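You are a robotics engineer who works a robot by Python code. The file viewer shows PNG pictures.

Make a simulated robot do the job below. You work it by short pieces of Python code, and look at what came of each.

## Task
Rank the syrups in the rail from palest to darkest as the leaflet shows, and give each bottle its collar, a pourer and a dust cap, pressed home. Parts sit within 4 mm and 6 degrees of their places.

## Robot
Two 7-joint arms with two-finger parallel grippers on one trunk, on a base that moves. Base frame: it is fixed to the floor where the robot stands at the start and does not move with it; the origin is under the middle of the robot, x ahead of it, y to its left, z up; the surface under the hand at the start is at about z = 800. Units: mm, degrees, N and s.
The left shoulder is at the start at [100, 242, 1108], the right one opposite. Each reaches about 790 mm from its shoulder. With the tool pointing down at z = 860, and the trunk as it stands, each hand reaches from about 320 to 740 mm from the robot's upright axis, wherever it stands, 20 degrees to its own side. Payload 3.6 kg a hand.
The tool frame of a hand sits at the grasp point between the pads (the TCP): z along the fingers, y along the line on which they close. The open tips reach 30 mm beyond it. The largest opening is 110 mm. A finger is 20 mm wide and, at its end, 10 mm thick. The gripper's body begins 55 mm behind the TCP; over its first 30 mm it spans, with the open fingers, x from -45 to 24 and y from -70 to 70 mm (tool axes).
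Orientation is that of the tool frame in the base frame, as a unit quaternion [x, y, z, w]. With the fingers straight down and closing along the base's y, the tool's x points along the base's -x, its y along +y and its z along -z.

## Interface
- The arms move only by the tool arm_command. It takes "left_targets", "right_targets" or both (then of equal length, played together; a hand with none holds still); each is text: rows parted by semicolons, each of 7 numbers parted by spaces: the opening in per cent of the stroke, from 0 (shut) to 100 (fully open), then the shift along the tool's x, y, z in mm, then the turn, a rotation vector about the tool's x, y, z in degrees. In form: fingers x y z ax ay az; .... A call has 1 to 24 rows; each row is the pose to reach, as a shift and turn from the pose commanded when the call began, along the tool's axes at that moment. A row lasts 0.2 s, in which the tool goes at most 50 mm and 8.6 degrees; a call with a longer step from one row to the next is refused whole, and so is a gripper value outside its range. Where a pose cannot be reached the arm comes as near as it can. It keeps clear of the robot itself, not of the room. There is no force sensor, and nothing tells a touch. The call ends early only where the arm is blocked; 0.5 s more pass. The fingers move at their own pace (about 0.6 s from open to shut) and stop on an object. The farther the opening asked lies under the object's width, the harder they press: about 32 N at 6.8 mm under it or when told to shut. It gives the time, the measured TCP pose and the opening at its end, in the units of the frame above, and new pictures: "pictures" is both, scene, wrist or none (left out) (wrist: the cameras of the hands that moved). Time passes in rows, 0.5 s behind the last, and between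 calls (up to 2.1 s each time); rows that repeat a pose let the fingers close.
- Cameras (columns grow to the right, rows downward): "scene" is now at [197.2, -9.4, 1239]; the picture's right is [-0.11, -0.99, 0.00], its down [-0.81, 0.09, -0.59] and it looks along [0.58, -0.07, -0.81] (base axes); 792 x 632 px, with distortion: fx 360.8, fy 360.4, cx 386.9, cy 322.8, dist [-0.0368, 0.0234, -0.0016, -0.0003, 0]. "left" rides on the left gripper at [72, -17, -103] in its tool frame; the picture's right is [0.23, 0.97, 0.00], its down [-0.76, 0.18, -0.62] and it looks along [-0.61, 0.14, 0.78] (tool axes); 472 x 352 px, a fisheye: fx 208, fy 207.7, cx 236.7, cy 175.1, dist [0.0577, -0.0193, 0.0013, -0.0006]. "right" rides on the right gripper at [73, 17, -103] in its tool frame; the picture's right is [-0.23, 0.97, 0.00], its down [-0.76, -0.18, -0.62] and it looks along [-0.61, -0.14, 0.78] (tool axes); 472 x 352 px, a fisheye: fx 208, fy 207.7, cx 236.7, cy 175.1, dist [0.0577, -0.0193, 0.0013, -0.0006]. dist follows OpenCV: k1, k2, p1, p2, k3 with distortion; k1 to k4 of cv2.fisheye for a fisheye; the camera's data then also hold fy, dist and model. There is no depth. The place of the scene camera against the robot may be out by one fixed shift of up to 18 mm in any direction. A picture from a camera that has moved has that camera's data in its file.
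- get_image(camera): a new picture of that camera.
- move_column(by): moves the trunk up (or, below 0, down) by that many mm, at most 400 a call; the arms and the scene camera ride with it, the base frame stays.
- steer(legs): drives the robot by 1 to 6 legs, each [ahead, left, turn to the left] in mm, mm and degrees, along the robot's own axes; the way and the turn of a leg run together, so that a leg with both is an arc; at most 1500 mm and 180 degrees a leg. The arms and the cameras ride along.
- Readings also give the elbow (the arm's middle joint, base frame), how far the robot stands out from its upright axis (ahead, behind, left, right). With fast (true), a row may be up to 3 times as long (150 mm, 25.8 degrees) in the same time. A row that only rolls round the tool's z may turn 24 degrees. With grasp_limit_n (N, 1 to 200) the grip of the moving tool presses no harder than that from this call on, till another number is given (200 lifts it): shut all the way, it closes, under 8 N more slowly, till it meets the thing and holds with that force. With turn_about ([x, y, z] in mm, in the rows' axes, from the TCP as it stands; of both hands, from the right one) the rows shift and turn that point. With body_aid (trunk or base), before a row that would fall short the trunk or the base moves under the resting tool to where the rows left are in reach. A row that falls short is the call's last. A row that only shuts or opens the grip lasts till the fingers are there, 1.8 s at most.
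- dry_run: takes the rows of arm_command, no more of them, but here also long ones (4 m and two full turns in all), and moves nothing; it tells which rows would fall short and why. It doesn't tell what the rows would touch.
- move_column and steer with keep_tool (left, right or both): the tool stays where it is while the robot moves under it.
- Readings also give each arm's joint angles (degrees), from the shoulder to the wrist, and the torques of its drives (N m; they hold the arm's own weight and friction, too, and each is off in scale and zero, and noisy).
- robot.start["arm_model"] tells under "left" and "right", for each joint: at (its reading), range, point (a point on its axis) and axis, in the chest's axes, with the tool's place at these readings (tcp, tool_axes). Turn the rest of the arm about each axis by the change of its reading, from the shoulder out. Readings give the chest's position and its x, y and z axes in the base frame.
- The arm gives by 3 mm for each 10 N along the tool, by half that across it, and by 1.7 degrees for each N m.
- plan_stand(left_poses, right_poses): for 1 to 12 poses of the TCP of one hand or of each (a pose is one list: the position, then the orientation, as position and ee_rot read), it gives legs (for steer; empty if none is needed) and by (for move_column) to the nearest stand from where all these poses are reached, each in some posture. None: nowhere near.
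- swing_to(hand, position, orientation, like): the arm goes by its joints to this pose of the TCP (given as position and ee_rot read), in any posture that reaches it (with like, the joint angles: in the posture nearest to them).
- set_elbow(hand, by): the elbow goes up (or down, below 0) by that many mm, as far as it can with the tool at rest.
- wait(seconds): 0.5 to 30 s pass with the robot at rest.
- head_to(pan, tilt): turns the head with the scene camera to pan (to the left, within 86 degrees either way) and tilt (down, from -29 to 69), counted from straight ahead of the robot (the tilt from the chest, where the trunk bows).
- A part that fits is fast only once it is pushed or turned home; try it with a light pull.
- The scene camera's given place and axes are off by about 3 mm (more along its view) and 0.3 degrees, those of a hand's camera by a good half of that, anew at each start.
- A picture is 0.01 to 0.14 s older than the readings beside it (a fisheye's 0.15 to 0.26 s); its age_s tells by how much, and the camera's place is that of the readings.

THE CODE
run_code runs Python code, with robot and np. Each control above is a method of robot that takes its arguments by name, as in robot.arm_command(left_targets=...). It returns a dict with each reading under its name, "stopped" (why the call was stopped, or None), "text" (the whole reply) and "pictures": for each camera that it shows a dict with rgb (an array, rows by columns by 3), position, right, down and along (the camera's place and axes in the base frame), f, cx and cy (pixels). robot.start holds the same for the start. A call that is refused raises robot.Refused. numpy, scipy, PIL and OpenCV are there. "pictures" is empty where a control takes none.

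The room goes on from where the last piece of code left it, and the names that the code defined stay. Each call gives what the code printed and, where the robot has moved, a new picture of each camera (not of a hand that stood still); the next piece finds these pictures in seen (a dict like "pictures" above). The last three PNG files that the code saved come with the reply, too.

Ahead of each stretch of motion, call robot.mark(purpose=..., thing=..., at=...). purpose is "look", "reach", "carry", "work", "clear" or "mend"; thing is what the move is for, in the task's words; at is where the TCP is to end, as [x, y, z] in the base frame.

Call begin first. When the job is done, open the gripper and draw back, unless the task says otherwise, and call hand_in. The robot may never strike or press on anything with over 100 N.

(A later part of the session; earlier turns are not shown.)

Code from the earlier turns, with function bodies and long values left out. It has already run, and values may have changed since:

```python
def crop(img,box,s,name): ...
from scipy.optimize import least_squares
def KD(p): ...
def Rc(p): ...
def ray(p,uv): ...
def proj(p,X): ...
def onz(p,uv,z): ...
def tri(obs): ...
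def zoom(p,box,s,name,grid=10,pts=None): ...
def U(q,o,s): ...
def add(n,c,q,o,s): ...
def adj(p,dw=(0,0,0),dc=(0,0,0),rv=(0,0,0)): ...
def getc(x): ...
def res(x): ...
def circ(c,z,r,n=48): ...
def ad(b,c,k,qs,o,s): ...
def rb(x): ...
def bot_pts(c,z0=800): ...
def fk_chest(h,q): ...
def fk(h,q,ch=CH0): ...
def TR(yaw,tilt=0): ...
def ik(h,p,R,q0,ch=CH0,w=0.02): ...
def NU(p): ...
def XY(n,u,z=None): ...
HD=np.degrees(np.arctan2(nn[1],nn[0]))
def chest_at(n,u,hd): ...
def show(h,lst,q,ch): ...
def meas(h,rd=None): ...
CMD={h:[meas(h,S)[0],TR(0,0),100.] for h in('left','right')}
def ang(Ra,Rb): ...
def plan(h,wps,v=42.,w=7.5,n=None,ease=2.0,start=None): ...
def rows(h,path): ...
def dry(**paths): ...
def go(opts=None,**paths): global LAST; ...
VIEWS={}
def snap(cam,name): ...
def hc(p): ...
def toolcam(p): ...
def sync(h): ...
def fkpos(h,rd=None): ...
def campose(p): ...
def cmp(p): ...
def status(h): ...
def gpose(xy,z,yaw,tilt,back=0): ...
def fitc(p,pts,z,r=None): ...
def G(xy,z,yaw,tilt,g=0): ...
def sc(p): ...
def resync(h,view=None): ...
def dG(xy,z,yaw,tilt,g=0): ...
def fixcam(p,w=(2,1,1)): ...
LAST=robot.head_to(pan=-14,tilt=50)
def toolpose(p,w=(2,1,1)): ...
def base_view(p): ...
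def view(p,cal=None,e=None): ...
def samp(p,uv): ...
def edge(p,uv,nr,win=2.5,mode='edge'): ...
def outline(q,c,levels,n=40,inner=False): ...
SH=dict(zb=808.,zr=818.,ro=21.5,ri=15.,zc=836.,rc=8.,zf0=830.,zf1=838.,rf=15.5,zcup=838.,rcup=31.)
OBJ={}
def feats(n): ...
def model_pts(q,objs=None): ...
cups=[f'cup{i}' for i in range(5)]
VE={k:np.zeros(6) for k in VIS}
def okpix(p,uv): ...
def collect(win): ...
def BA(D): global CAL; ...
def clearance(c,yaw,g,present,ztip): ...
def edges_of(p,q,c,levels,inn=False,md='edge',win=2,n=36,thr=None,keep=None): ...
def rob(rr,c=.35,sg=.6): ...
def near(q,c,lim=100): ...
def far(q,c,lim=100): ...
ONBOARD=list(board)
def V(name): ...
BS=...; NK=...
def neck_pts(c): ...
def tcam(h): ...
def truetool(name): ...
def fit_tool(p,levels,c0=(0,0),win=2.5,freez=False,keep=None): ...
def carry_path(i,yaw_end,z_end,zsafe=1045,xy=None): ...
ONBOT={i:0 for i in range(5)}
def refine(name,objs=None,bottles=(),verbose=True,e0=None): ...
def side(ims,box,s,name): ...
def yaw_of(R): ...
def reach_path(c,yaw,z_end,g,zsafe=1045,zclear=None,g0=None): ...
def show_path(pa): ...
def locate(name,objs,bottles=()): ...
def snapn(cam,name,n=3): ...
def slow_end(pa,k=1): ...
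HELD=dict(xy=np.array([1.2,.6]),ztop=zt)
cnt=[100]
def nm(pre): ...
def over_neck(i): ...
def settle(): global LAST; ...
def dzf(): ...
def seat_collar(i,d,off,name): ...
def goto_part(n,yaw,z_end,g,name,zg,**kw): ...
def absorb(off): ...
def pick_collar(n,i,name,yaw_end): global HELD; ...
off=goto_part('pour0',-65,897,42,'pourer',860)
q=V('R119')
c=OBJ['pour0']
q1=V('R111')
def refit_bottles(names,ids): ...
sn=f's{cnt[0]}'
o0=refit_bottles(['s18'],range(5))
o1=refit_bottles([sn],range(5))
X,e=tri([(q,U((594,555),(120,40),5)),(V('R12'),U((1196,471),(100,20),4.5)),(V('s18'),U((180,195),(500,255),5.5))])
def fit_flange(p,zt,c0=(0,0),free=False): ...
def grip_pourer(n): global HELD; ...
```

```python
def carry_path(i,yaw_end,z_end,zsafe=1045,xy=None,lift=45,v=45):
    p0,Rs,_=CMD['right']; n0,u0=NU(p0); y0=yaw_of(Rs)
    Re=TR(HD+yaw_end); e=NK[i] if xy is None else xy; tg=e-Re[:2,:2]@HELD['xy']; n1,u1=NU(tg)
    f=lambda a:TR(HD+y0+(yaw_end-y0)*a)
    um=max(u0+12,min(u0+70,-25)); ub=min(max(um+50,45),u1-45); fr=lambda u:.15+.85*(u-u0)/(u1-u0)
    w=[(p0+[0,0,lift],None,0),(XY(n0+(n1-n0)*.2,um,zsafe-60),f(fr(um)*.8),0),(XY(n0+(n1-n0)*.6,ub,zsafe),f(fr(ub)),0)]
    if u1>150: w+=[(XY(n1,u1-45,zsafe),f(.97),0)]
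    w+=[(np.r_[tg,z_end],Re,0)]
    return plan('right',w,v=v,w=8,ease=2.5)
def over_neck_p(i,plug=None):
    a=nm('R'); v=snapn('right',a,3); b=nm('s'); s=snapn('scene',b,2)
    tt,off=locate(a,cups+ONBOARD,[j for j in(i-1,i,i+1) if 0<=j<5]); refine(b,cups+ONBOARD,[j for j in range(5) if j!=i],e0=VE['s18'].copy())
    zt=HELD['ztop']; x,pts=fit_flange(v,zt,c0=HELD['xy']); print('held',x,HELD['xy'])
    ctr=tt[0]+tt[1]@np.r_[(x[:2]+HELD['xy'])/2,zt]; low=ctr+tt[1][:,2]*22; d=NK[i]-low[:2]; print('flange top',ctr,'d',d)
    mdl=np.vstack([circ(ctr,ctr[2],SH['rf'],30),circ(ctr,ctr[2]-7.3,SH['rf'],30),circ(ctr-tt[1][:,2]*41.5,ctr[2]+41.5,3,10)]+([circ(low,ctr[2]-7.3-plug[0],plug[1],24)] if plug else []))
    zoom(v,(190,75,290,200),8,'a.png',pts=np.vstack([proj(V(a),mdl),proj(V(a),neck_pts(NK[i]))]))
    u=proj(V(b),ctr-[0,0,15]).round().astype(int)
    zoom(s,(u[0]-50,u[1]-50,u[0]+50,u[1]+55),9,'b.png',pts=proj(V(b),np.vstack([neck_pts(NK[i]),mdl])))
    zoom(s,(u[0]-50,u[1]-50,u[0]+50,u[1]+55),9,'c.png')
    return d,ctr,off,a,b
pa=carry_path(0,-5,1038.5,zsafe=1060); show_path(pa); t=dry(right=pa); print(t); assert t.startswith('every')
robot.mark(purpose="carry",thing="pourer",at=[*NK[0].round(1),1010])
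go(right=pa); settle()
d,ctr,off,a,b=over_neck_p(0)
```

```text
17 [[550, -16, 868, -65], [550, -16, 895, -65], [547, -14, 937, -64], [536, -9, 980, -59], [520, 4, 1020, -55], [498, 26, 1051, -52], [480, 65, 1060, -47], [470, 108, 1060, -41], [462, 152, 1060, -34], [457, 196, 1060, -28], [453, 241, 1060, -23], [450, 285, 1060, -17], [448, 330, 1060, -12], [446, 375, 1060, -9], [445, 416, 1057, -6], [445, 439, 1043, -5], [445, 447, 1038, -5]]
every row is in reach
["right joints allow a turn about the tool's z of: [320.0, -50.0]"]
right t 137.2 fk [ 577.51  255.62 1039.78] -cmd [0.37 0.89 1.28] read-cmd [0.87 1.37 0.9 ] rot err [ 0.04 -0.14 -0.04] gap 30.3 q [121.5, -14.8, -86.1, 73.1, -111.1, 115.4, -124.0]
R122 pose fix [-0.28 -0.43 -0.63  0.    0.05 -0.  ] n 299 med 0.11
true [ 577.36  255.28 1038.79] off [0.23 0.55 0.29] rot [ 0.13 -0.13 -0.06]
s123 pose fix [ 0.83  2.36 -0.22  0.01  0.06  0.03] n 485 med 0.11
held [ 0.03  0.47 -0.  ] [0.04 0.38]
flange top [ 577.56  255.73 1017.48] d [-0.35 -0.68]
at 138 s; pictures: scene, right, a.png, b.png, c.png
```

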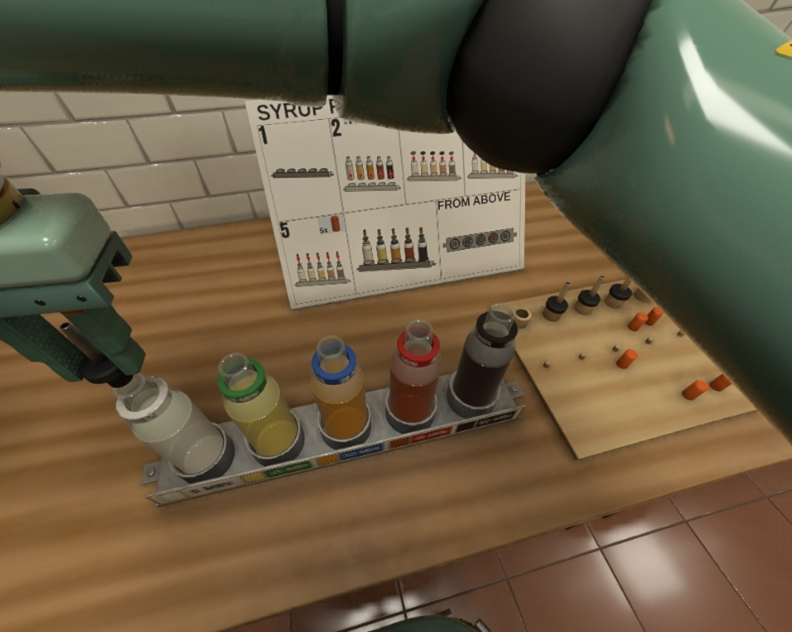

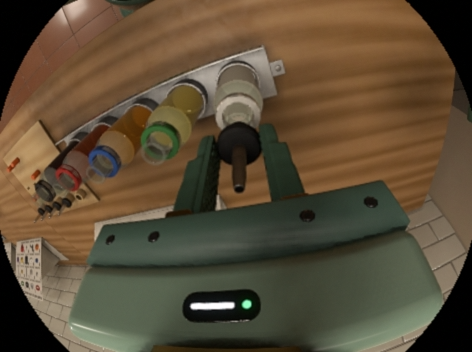

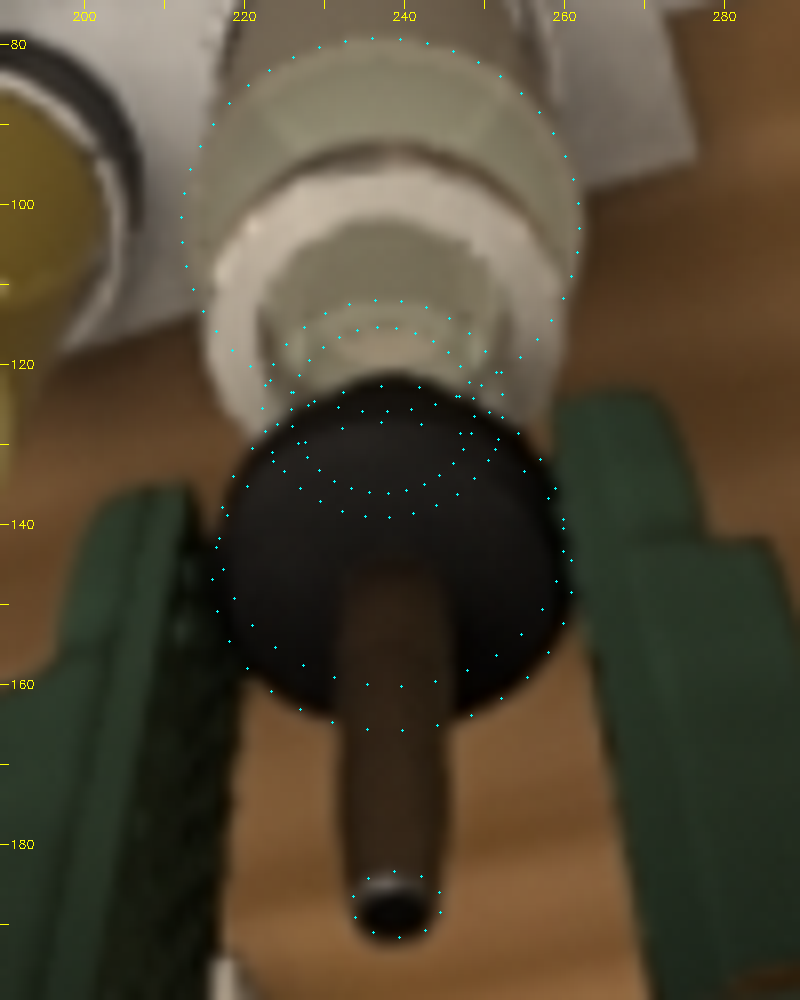

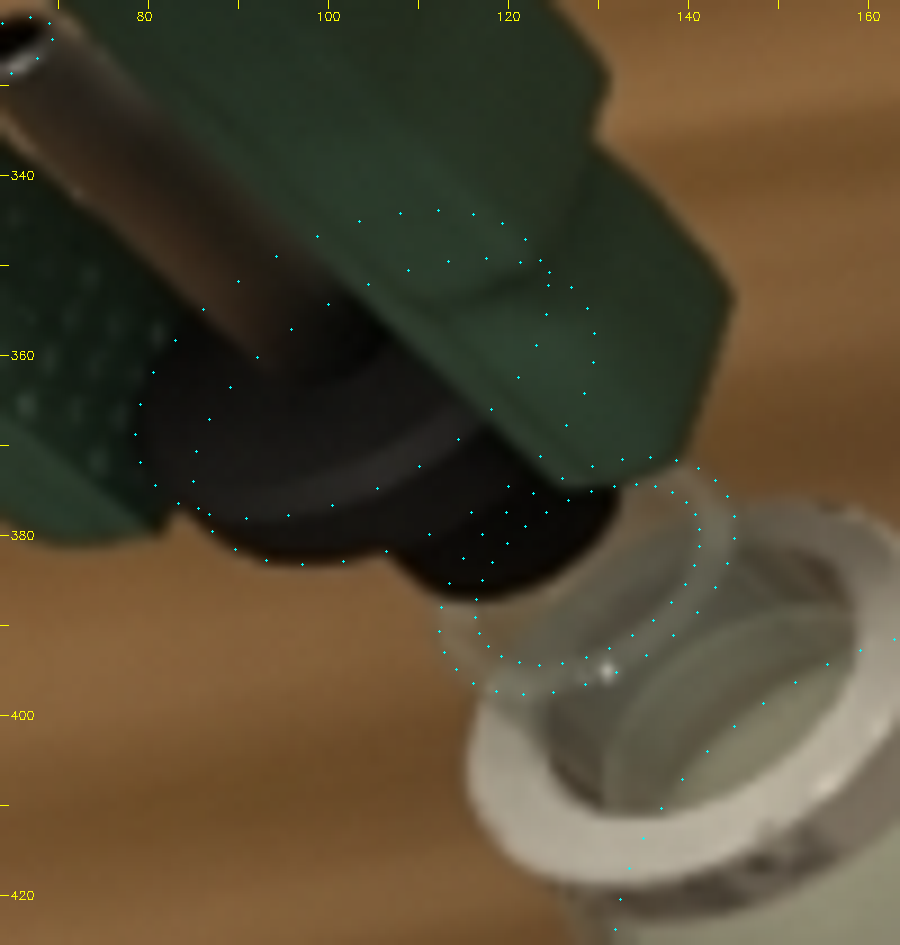

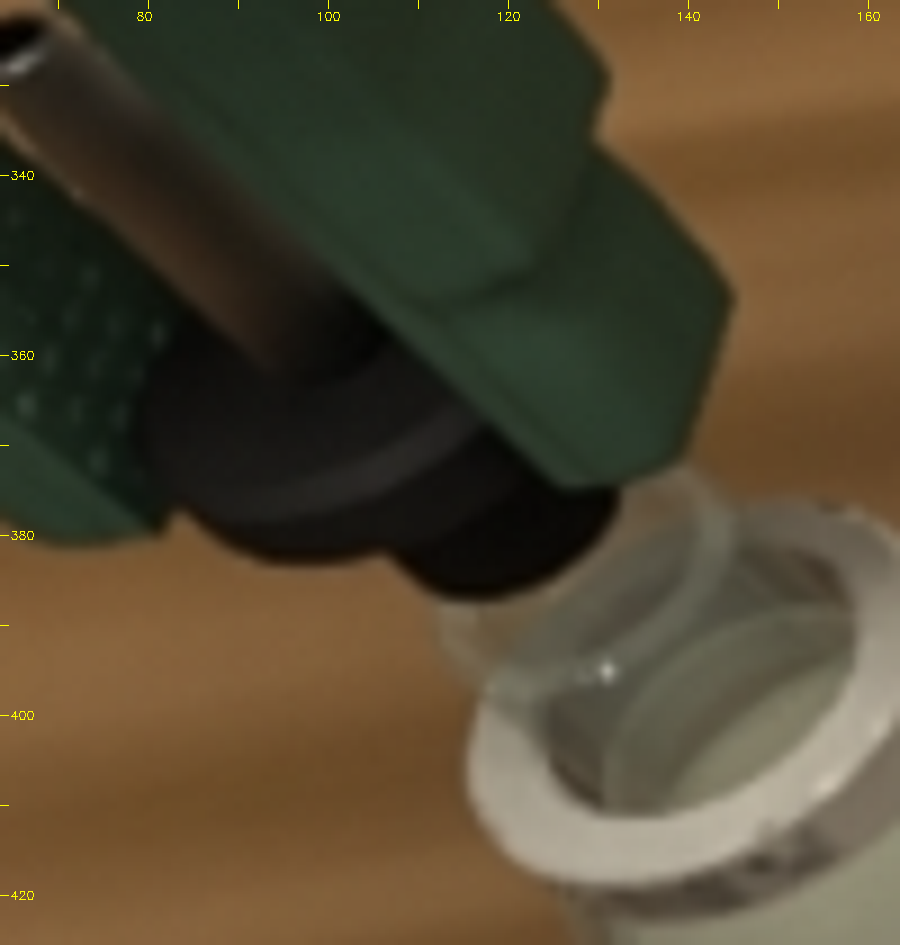

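```python
u=proj(V(b),ctr-[0,0,15]).round().astype(int); o=(u[0]-50,u[1]-50)
uv=np.array([U(p,o,9) for p in[(420,584),(445,597),(480,601),(530,591),(575,565),(605,535),(619,495)]])
f=least_squares(lambda x:np.linalg.norm(onz(V(b),uv,x[0])[:,:2]-ctr[:2],axis=1)-x[1],[992,9]); print(f.x,f.fun, 'plug len',ctr[2]-7.3-f.x[0])
PLUG=(ctr[2]-7.3-f.x[0],f.x[1])
p0,Rr,_=CMD['right']; xy=p0[:2]+d; z0=dzf()
ztip=HELD['ztop']+7.3+PLUG[0]-off[2]   # TCP command above the plug's end
go(right=[(np.r_[xy,p0[2]-2],Rr,0),(np.r_[xy,983+ztip],Rr,0),(np.r_[xy,979+ztip],Rr,0),(np.r_[xy,976+ztip],Rr,0)])
print('catch',dzf()-z0,LAST['right_joint torques'])
v=snap('right',nm('R')); s=snap('scene',nm('s'))
zoom(v,(190,75,290,200),8,'a.png'); zoom(s,(o[0]+10,o[1]+10,o[0]+110,o[1]+115),9,'b.png')
```

```text
[991.7    8.76] [ 0.19 -0.07 -0.11  0.1   0.12  0.12 -0.34] plug len 18.480773631519014
["right joints allow a turn about the tool's z of: [320.0, -50.0]"]
right t 138.8 fk [ 577.87  255.08 1024.17] -cmd [1.09 1.02 1.36] read-cmd [0.72 0.64 1.2 ] rot err [ 0.15 -0.17 -0.02] gap 30.3 q [119.6, -14.5, -86.9, 74.5, -111.8, 113.7, -122.4]
catch 0.20096369549958126 [14.8, 3.93, 5.95, -1.3, -0.02, 0.05, 0.15]
at 139 s; pictures: scene, right, a.png, b.png
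```

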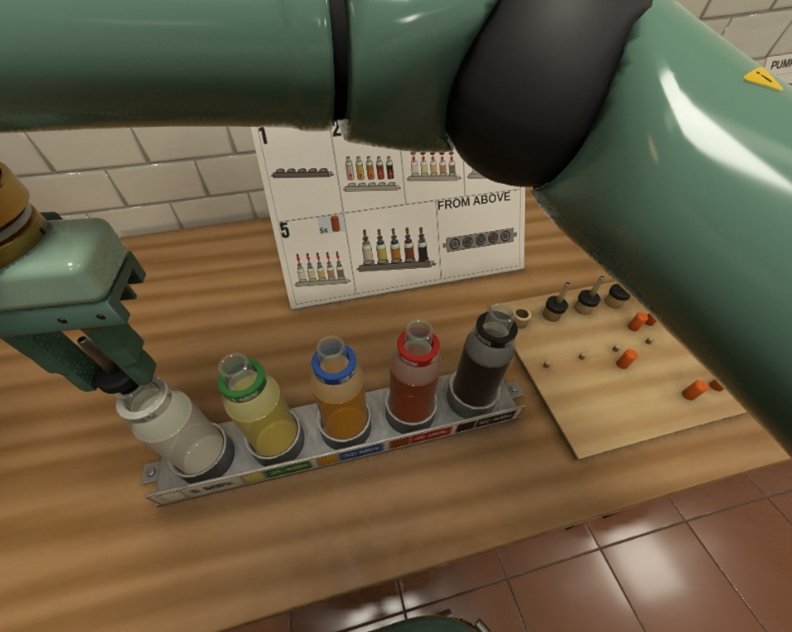

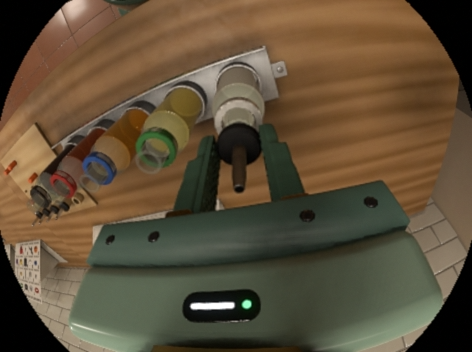

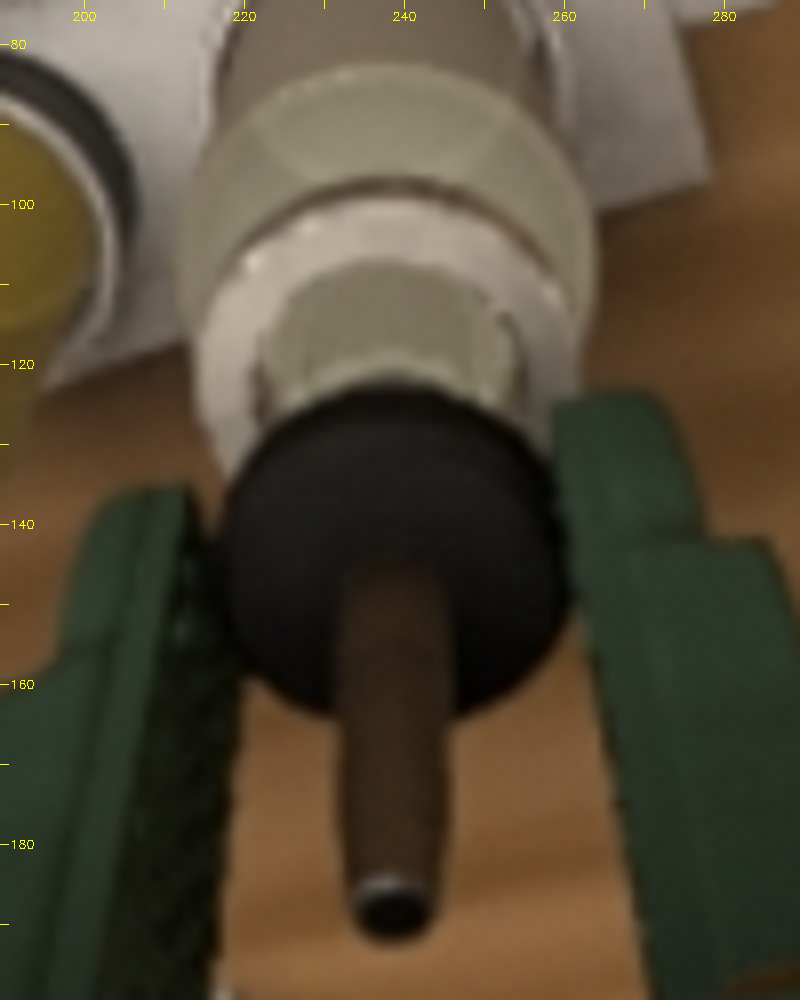

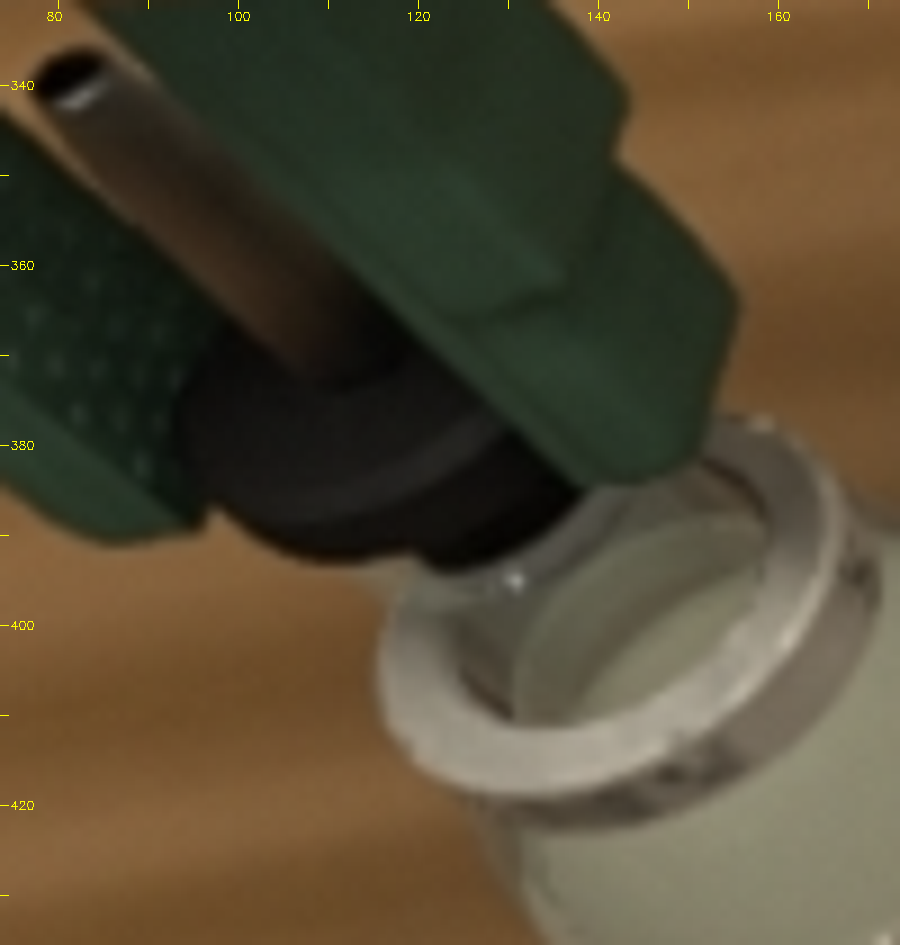

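```python
robot.mark(purpose="work",thing="pourer",at=[*NK[0].round(1),1010])
zh=BS['zt']+7.3+HELD['ztop']-off[2]; print('home cmd',zh)
go(right=[(np.r_[xy,zh+z],Rr,0) for z in(7,1,-4,-8,-8)])
print('press',dzf()-z0,LAST['right_joint torques'])
def state_p(i,bt=None):
    a=nm('R'); v=snapn('right',a,2); b=nm('s'); s=snapn('scene',b,1)
    tt,of=locate(a,cups+ONBOARD,[j for j in(i-1,i+1) if 0<=j<5]); refine(b,cups+ONBOARD,[j for j in range(5) if j!=i],e0=VE['s18'].copy(),verbose=False)
    x,pts=fit_flange(v,HELD['ztop'],c0=HELD['xy']); print('held',x,HELD['xy'],'flange bottom z',tt[0][2]-HELD['ztop']-7.3)
    return a,b
a1,b1=state_p(0)
mdl=np.vstack([circ(NK[0],BS['zt'],SH['rf'],30),circ(NK[0],BS['zt']+7.3,SH['rf'],30),circ(NK[0],BS['zt']+48.8,3,10),circ(NK[0],BS['zl'],BS['rl'])])
zoom(VIEWS[a1],(190,75,290,200),8,'a.png',pts=proj(V(a1),mdl)); zoom(VIEWS[b1],(80,335,200,450),8,'b.png',pts=proj(V(b1),mdl))
```

```text
home cmd 1009.9525219786727
["right joints allow a turn about the tool's z of: [310.0, -50.0]"]
right t 140.0 fk [ 576.57  256.12 1012.69] -cmd [-0.22  2.07 10.74] read-cmd [1.72 0.44 9.95] rot err [-0.07 -0.32 -0.11] gap 30.3 q [117.9, -14.7, -87.0, 74.9, -113.6, 113.6, -121.8]
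press 9.367865909520106 [4.88, 0.21, 0.88, 0.64, 0.37, 0.16, 0.24]
R126 pose fix [-0.79 -0.36  0.32 -0.04 -0.02 -0.08] n 263 med 0.18
true [ 576.56  254.88 1012.41] off [-0.22  0.83 10.45] rot [-0.13 -0.27 -0.07]
held [ 0.06  0.45 -0.  ] [0.04 0.38] flange bottom z 983.7954071000761
at 140 s; pictures: scene, right, a.png, b.png
```

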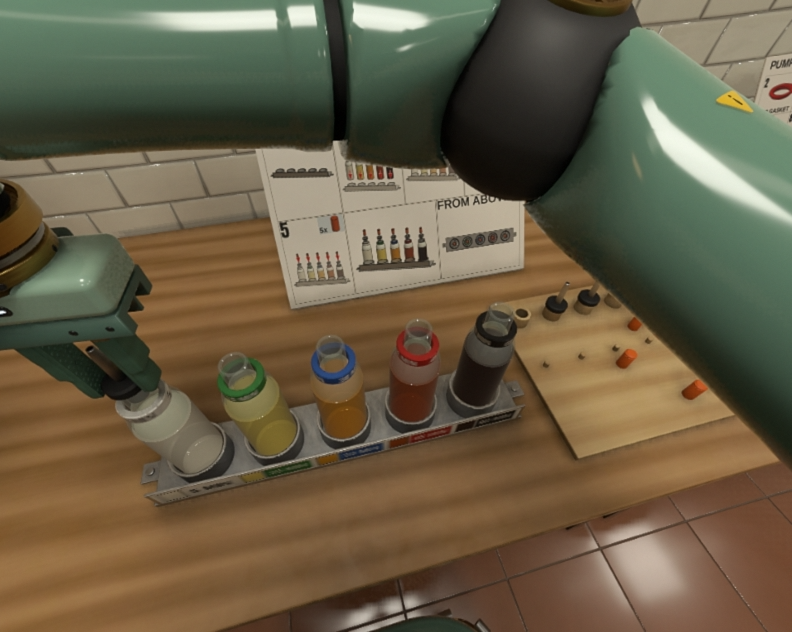

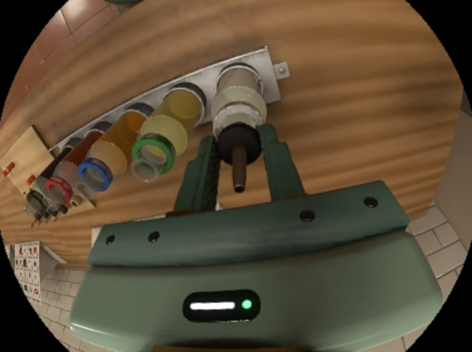

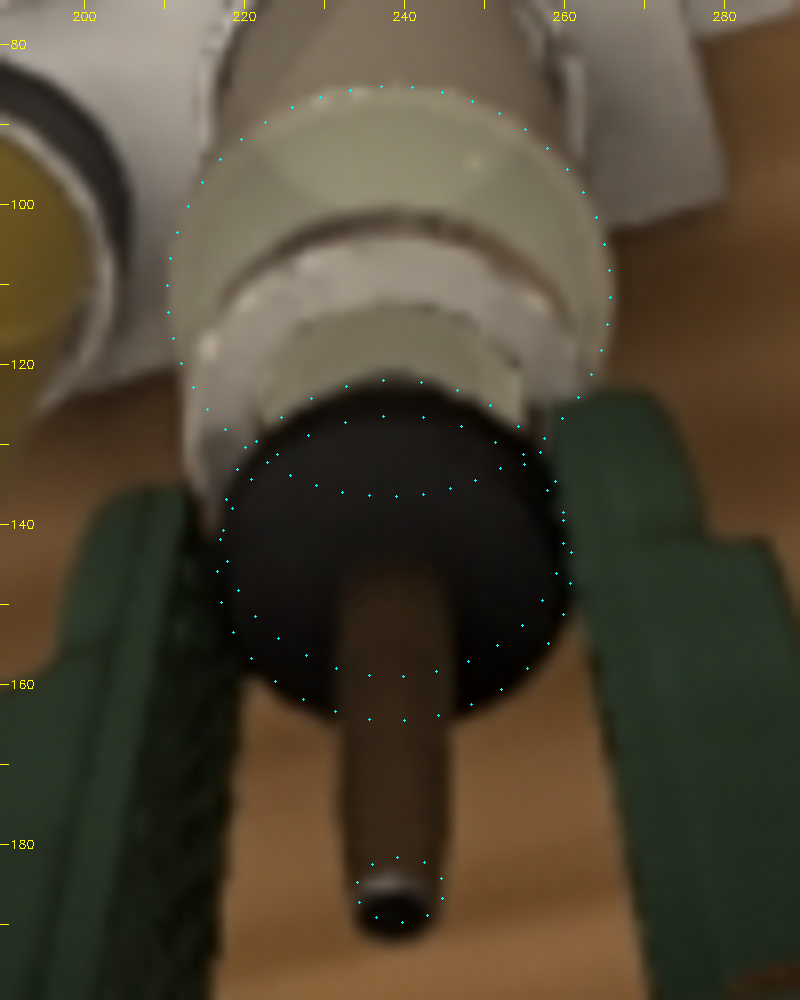

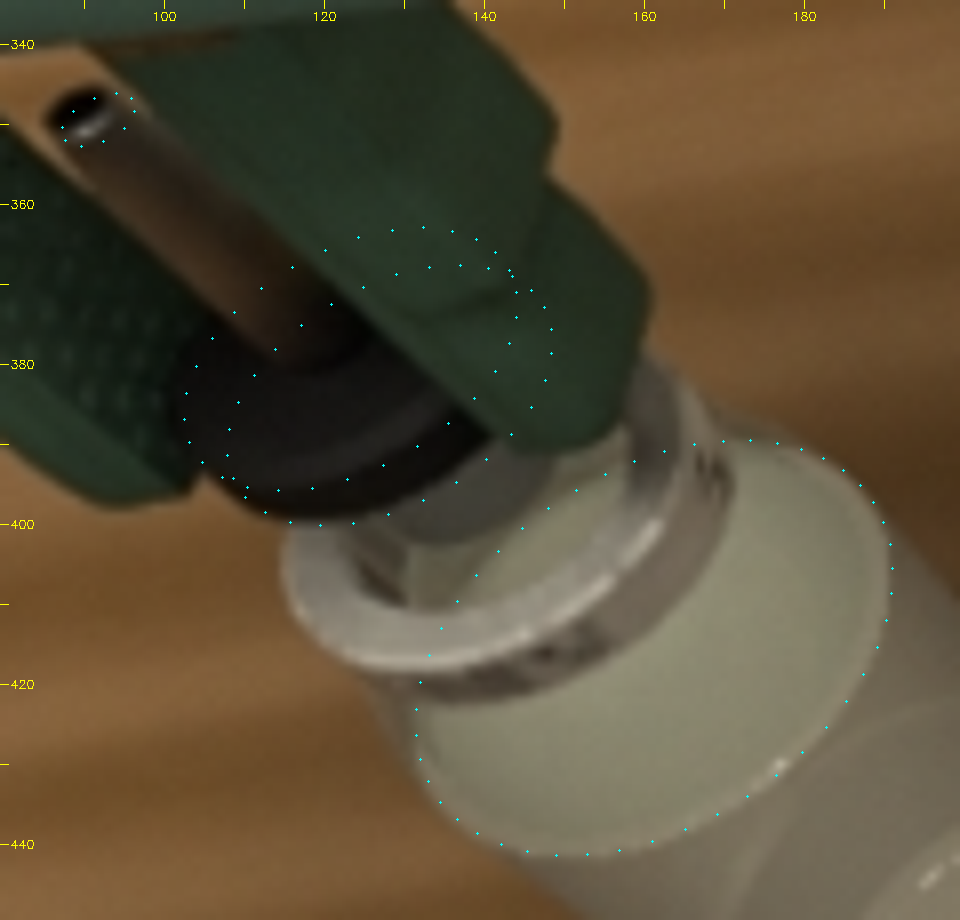

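```python
zc=1012.4-off[2]
go(right=[(np.r_[xy,zc+z],Rr,0) for z in(-1,4.5,4.5)])
print('pull',dzf()-z0,LAST['right_joint torques'])
a2,b2=state_p(0)
zoom(VIEWS[a2],(190,75,290,200),8,'a.png',pts=proj(V(a2),mdl)); zoom(VIEWS[b2],(80,335,200,450),8,'b.png',pts=proj(V(b2),mdl))
side([VIEWS[a1],VIEWS[a2]],(200,75,280,170),8,'c.png')
```

```text
["right joints allow a turn about the tool's z of: [320.0, -50.0]"]
right t 141.0 fk [ 576.84  255.86 1016.27] -cmd [ 0.06  1.81 -0.34] read-cmd [ 1.72  2.04 -0.21] rot err [-0.04 -0.03 -0.02] gap 30.3 q [118.6, -14.7, -86.8, 74.7, -113.0, 114.0, -122.2]
pull -1.4041422259469982 [15.77, 3.48, 7.44, -1.84, -0.01, 0.03, 0.19]
R128 pose fix [-0.57 -0.85  0.12  0.01  0.03 -0.01] n 261 med 0.18
true [ 577.13  255.02 1016.06] off [ 0.34  0.96 -0.55] rot [ 0.   -0.04 -0.06]
held [ 0.    0.43 -0.  ] [0.04 0.38] flange bottom z 987.4520216885902
at 141 s; pictures: scene, right, a.png, b.png, c.png
```

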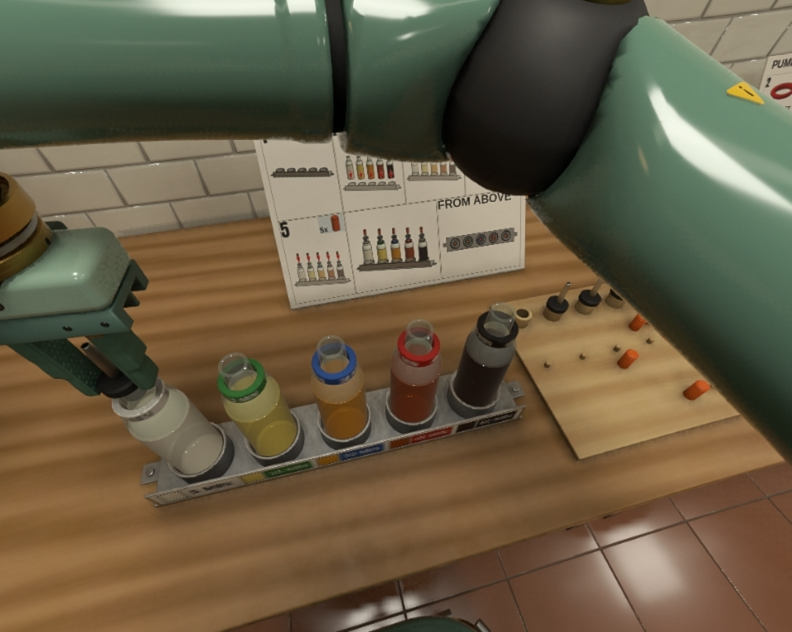

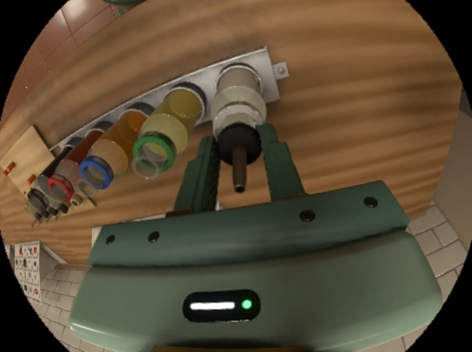

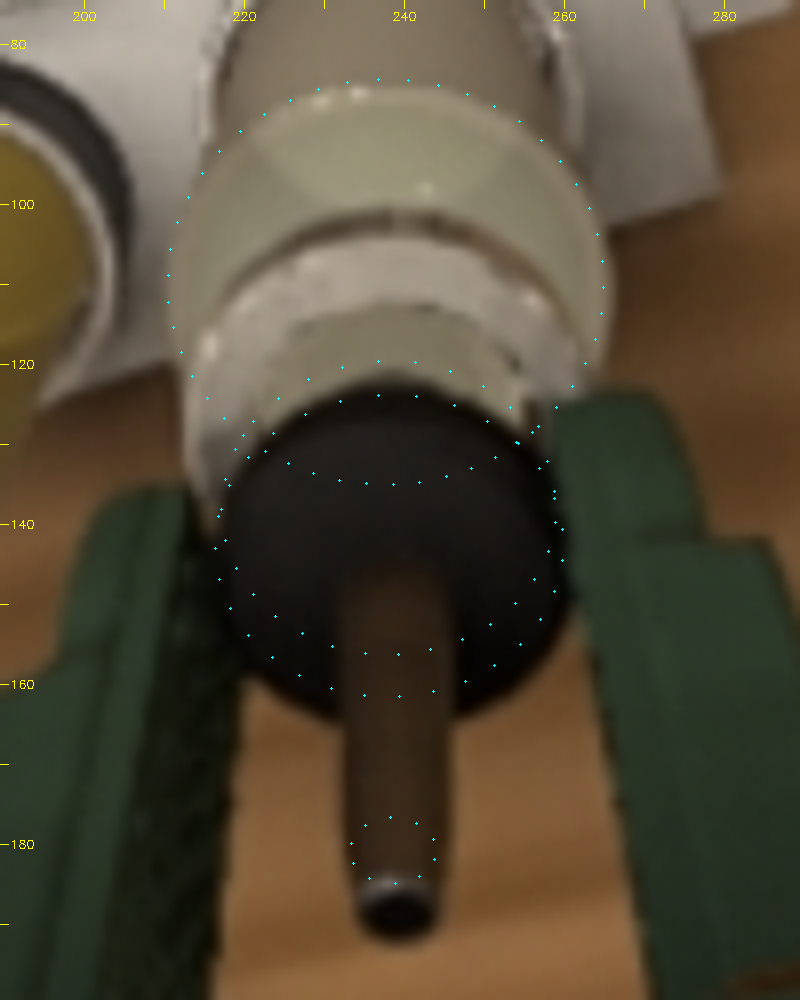

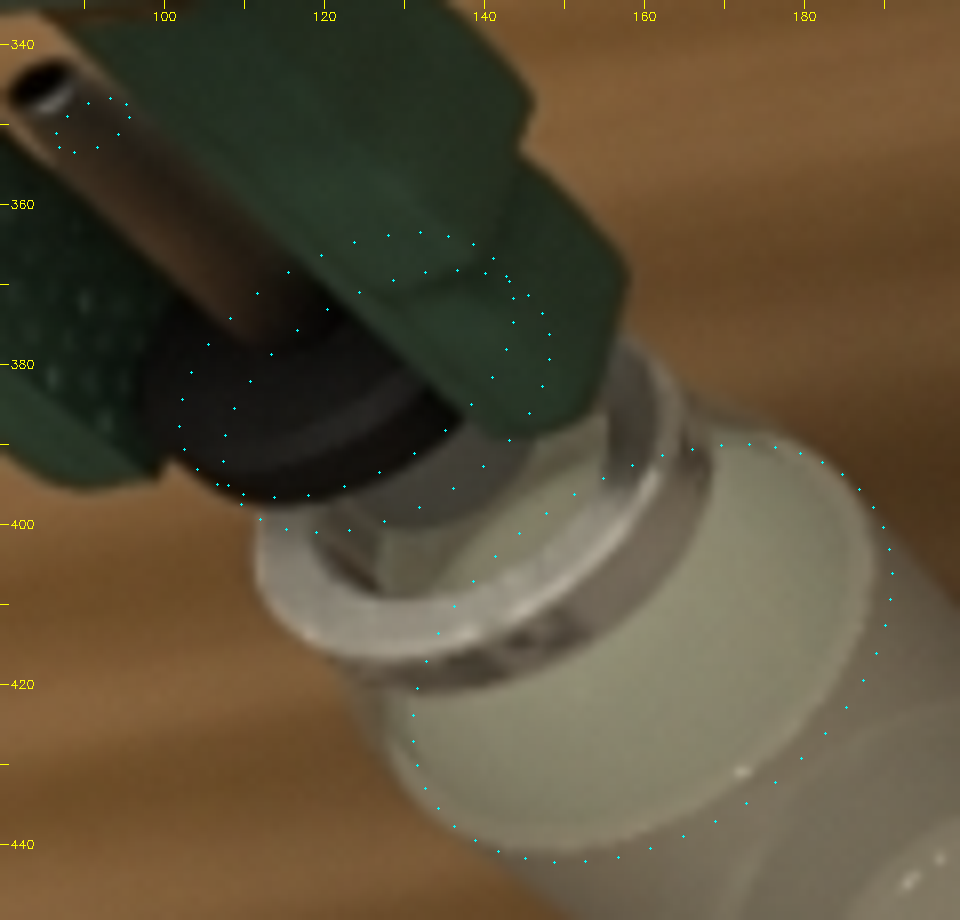

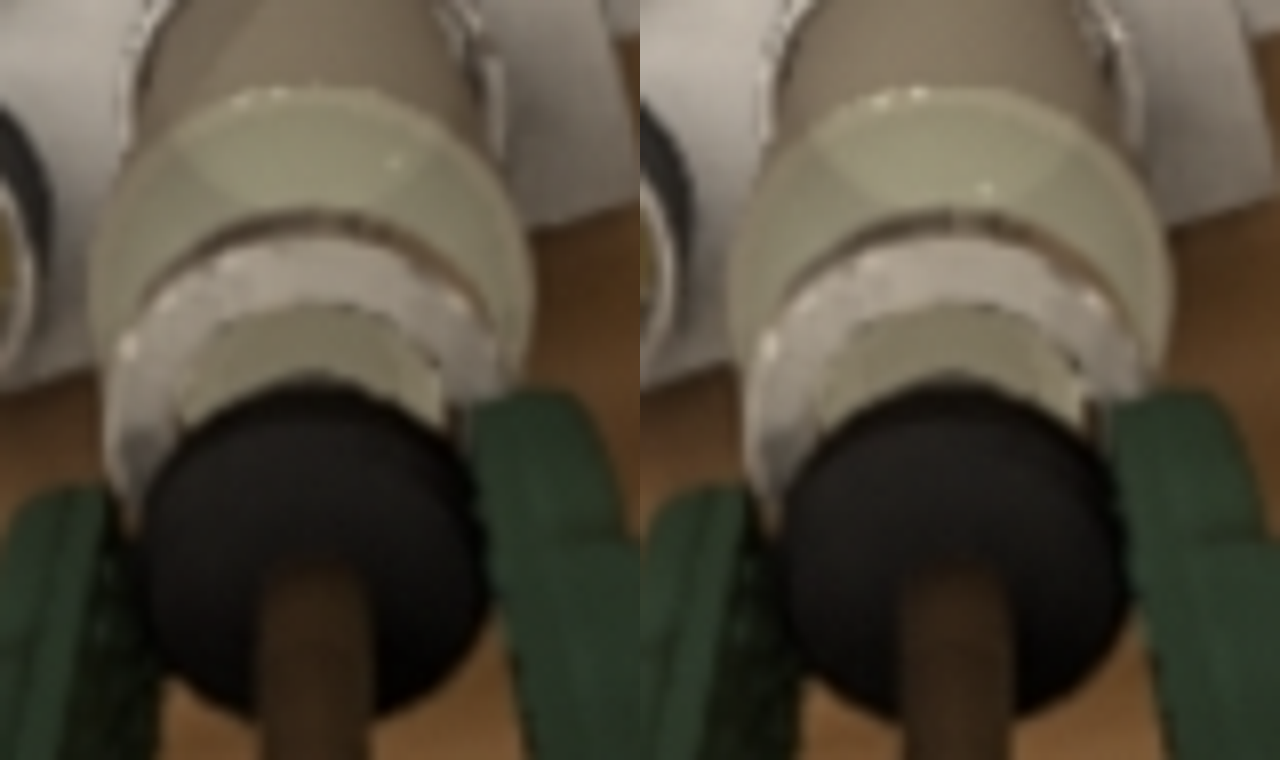

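```python
def release_p(i,xy,zc,name='pourer',g=42,state=2):
    Rr=CMD['right'][1]
    robot.mark(purpose="clear",thing=name,at=[*NK[i].round(1),round(zc+58)])
    go(right=[(np.r_[xy,zc+1],Rr,0),(np.r_[xy,zc-.7],Rr,0),(np.r_[xy,zc-.7],Rr,0),(np.r_[xy,zc-.7],Rr,g)]); ONBOT[i]=state
release_p(0,xy,zc)
off=goto_part('pour1',-55,897,42,'pourer',860,zsafe=1078,zclear=1066)
s=snapn('scene',nm('s'),2); sn=f's{cnt[0]}'; refine(sn,cups+[n for n in ONBOARD if n[:3]=='cap'],[1,2,3],e0=VE['s18'].copy())
zoom(s,(70,325,200,450),8,'b.png',pts=proj(V(sn),mdl))
```

```text
["right joints allow a turn about the tool's z of: [310.0, -50.0]"]
right t 142.0 fk [ 576.53  255.73 1013.29] -cmd [-0.26  1.67  1.88] read-cmd [2.92 1.14 1.79] rot err [ 0.   -0.05  0.02] gap 46.1 q [118.2, -14.6, -87.0, 75.0, -113.1, 113.6, -121.9]
18 [[445, 446, 1022, -5], [445, 446, 1055, -5], [445, 416, 1077, -8], [446, 372, 1078, -12], [446, 328, 1078, -16], [447, 284, 1078, -20], [448, 240, 1078, -24], [450, 196, 1078, -28], [454, 152, 1078, -33], [460, 108, 1078, -37], [471, 65, 1078, -41], [489, 27, 1071, -46], [512, 0, 1044, -50], [529, -25, 1013, -53], [541, -51, 979, -54], [549, -71, 941, -55], [550, -74, 908, -55], [550, -74, 897, -55]]
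every row is in reach
["right joints allow a turn about the tool's z of: [320.0, -50.0]"]
right t 146.1 fk [ 485.86 -267.64  898.98] -cmd [0.29 1.26 1.98] read-cmd [2.53 1.4  0.7 ] rot err [0.29 0.07 0.01] gap 46.1 q [105.7, 63.8, -96.5, 98.9, -121.6, 103.6, -122.3]
R130 pose fix [-0.35 -0.36 -1.02  0.02 -0.    0.01] n 129 med 0.1
true [ 486.35 -267.82  897.24] off [0.78 1.08 0.24] rot [0.21 0.07 0.09]
s131 pose fix [ 0.78  2.29 -0.1   0.    0.04  0.02] n 386 med 0.1
at 147 s; pictures: scene, right, a.png, b.png
```

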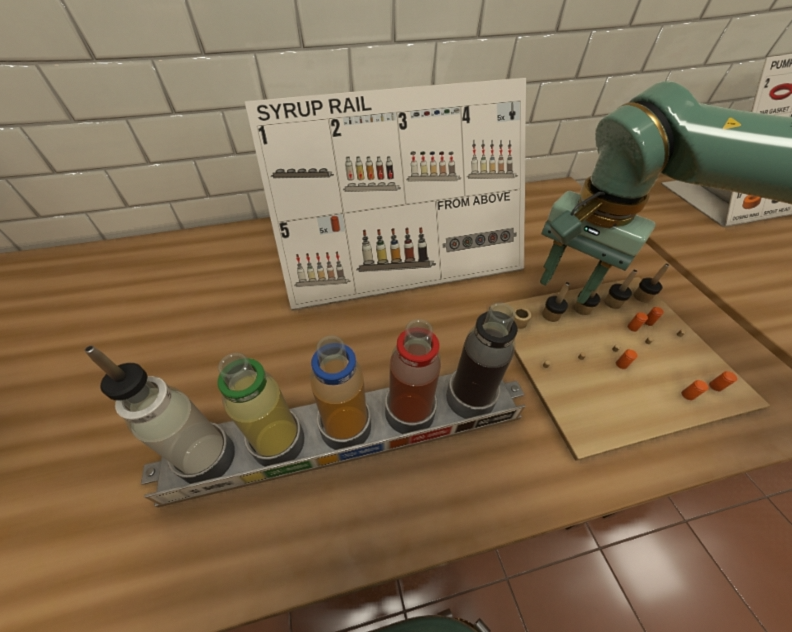

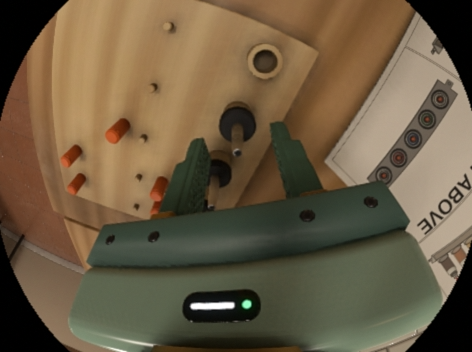

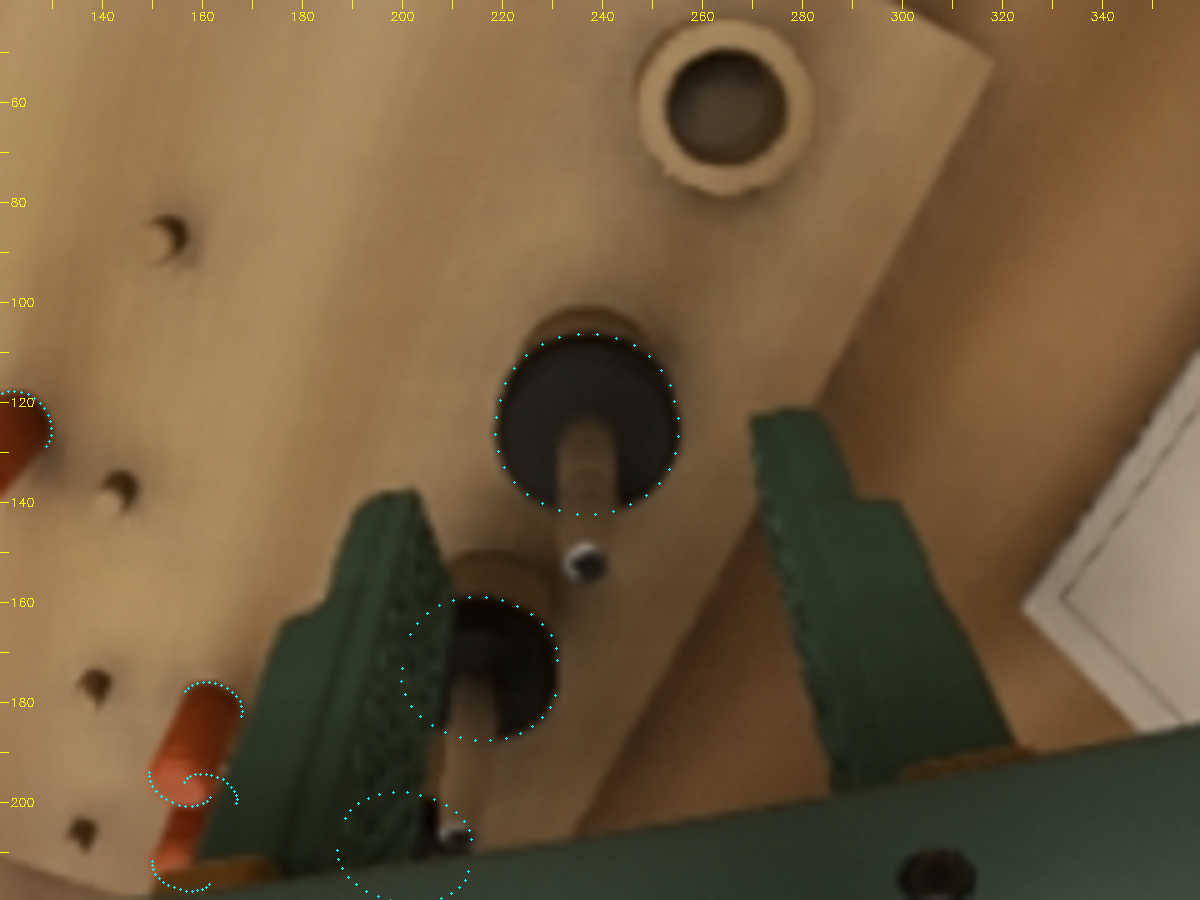

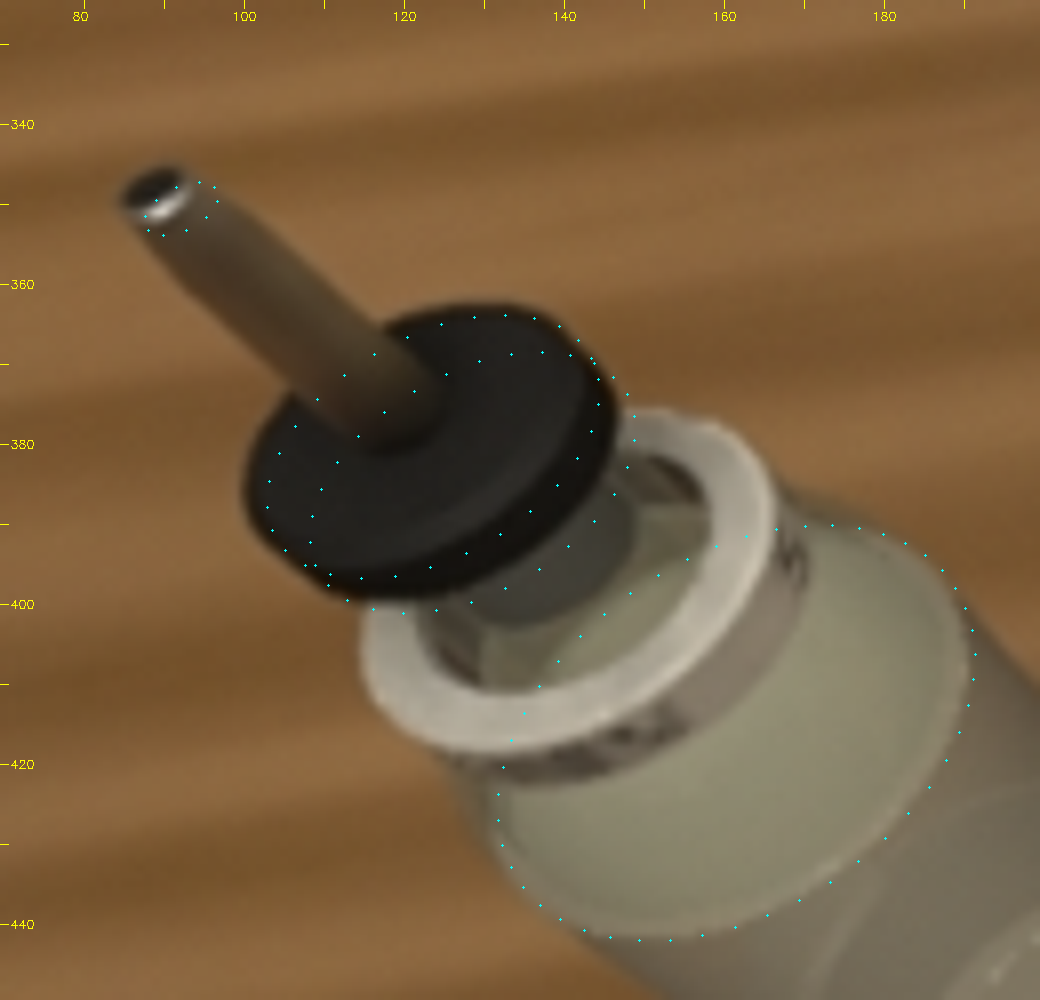

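```python
def upd(i,sn):
    o=refit_bottles([sn],[i])[i]; print('bottle',i,'moved',o-NK[i]); return o
NK[0]=upd(0,sn); upd(1,sn)
def carry_pourer(i,yaw):
    pa=carry_path(i,yaw,982+7+18.5+7.3+HELD['ztop'],zsafe=1060); show_path(pa); t=dry(right=pa); print(t); assert t.startswith('every')
    robot.mark(purpose="carry",thing="pourer",at=[*NK[i].round(1),1012])
    go(right=pa); settle()
    return over_neck_p(i,PLUG)
absorb(off*[1,1,0]); grip_pourer('pour1')
d,ctr,off,a,b=carry_pourer(1,-25)
```

```text
bottle 0 moved [0.55 0.64]
bottle 1 moved [0.08 0.17]
["right joints allow a turn about the tool's z of: [310.0, -50.0]"]
right t 148.5 fk [ 484.56 -269.36  861.27] -cmd [-0.63 -0.37  1.97] read-cmd [-0.38 -0.91  1.3 ] rot err [ 0.05 -0.16  0.06] gap 30.5 q [100.6, 63.7, -96.6, 98.4, -122.1, 97.6, -119.7]
R132 pose fix [ 0.02 -0.21 -1.08  0.01  0.03  0.02] n 90 med 0.11
true [ 484.66 -269.36  859.61] off [-0.52 -0.37  0.31] rot [ 0.11 -0.12  0.14]
held 21.441260033594517 [ 0.57  0.36 -0.  ]
16 [[550, -74, 868, -55], [550, -74, 894, -55], [547, -68, 935, -54], [538, -47, 972, -51], [527, -21, 1005, -49], [511, 4, 1036, -47], [491, 36, 1059, -44], [477, 77, 1060, -41], [467, 119, 1060, -38], [460, 162, 1060, -35], [454, 205, 1060, -32], [450, 249, 1060, -29], [447, 292, 1060, -27], [445, 333, 1056, -26], [445, 355, 1041, -25], [445, 362, 1036, -25]]
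every row is in reach
["right joints allow a turn about the tool's z of: [300.0, -70.0]"]
right t 152.2 fk [ 545.47  176.   1038.5 ] -cmd [-0.82  0.8   2.25] read-cmd [ 0.92 -0.2   1.76] rot err [-0.14 -0.06  0.22] gap 30.5 q [118.6, 1.1, -83.2, 93.1, -114.2, 118.4, -101.3]
R133 pose fix [-0.43 -0.43 -0.98  0.03  0.02  0.03] n 226 med 0.12
true [ 546.23  175.8  1037.23] off [-0.05  0.59  0.99] rot [-0.07 -0.11  0.19]
s134 pose fix [ 0.91  2.43 -0.08 -0.01  0.05  0.02] n 468 med 0.1
held [ 0.53  0.42 -0.  ] [0.57 0.36]
flange top [ 546.18  176.44 1015.79] d [-0.07 -0.55]
at 153 s; pictures: scene, right, a.png, b.png, c.png
```

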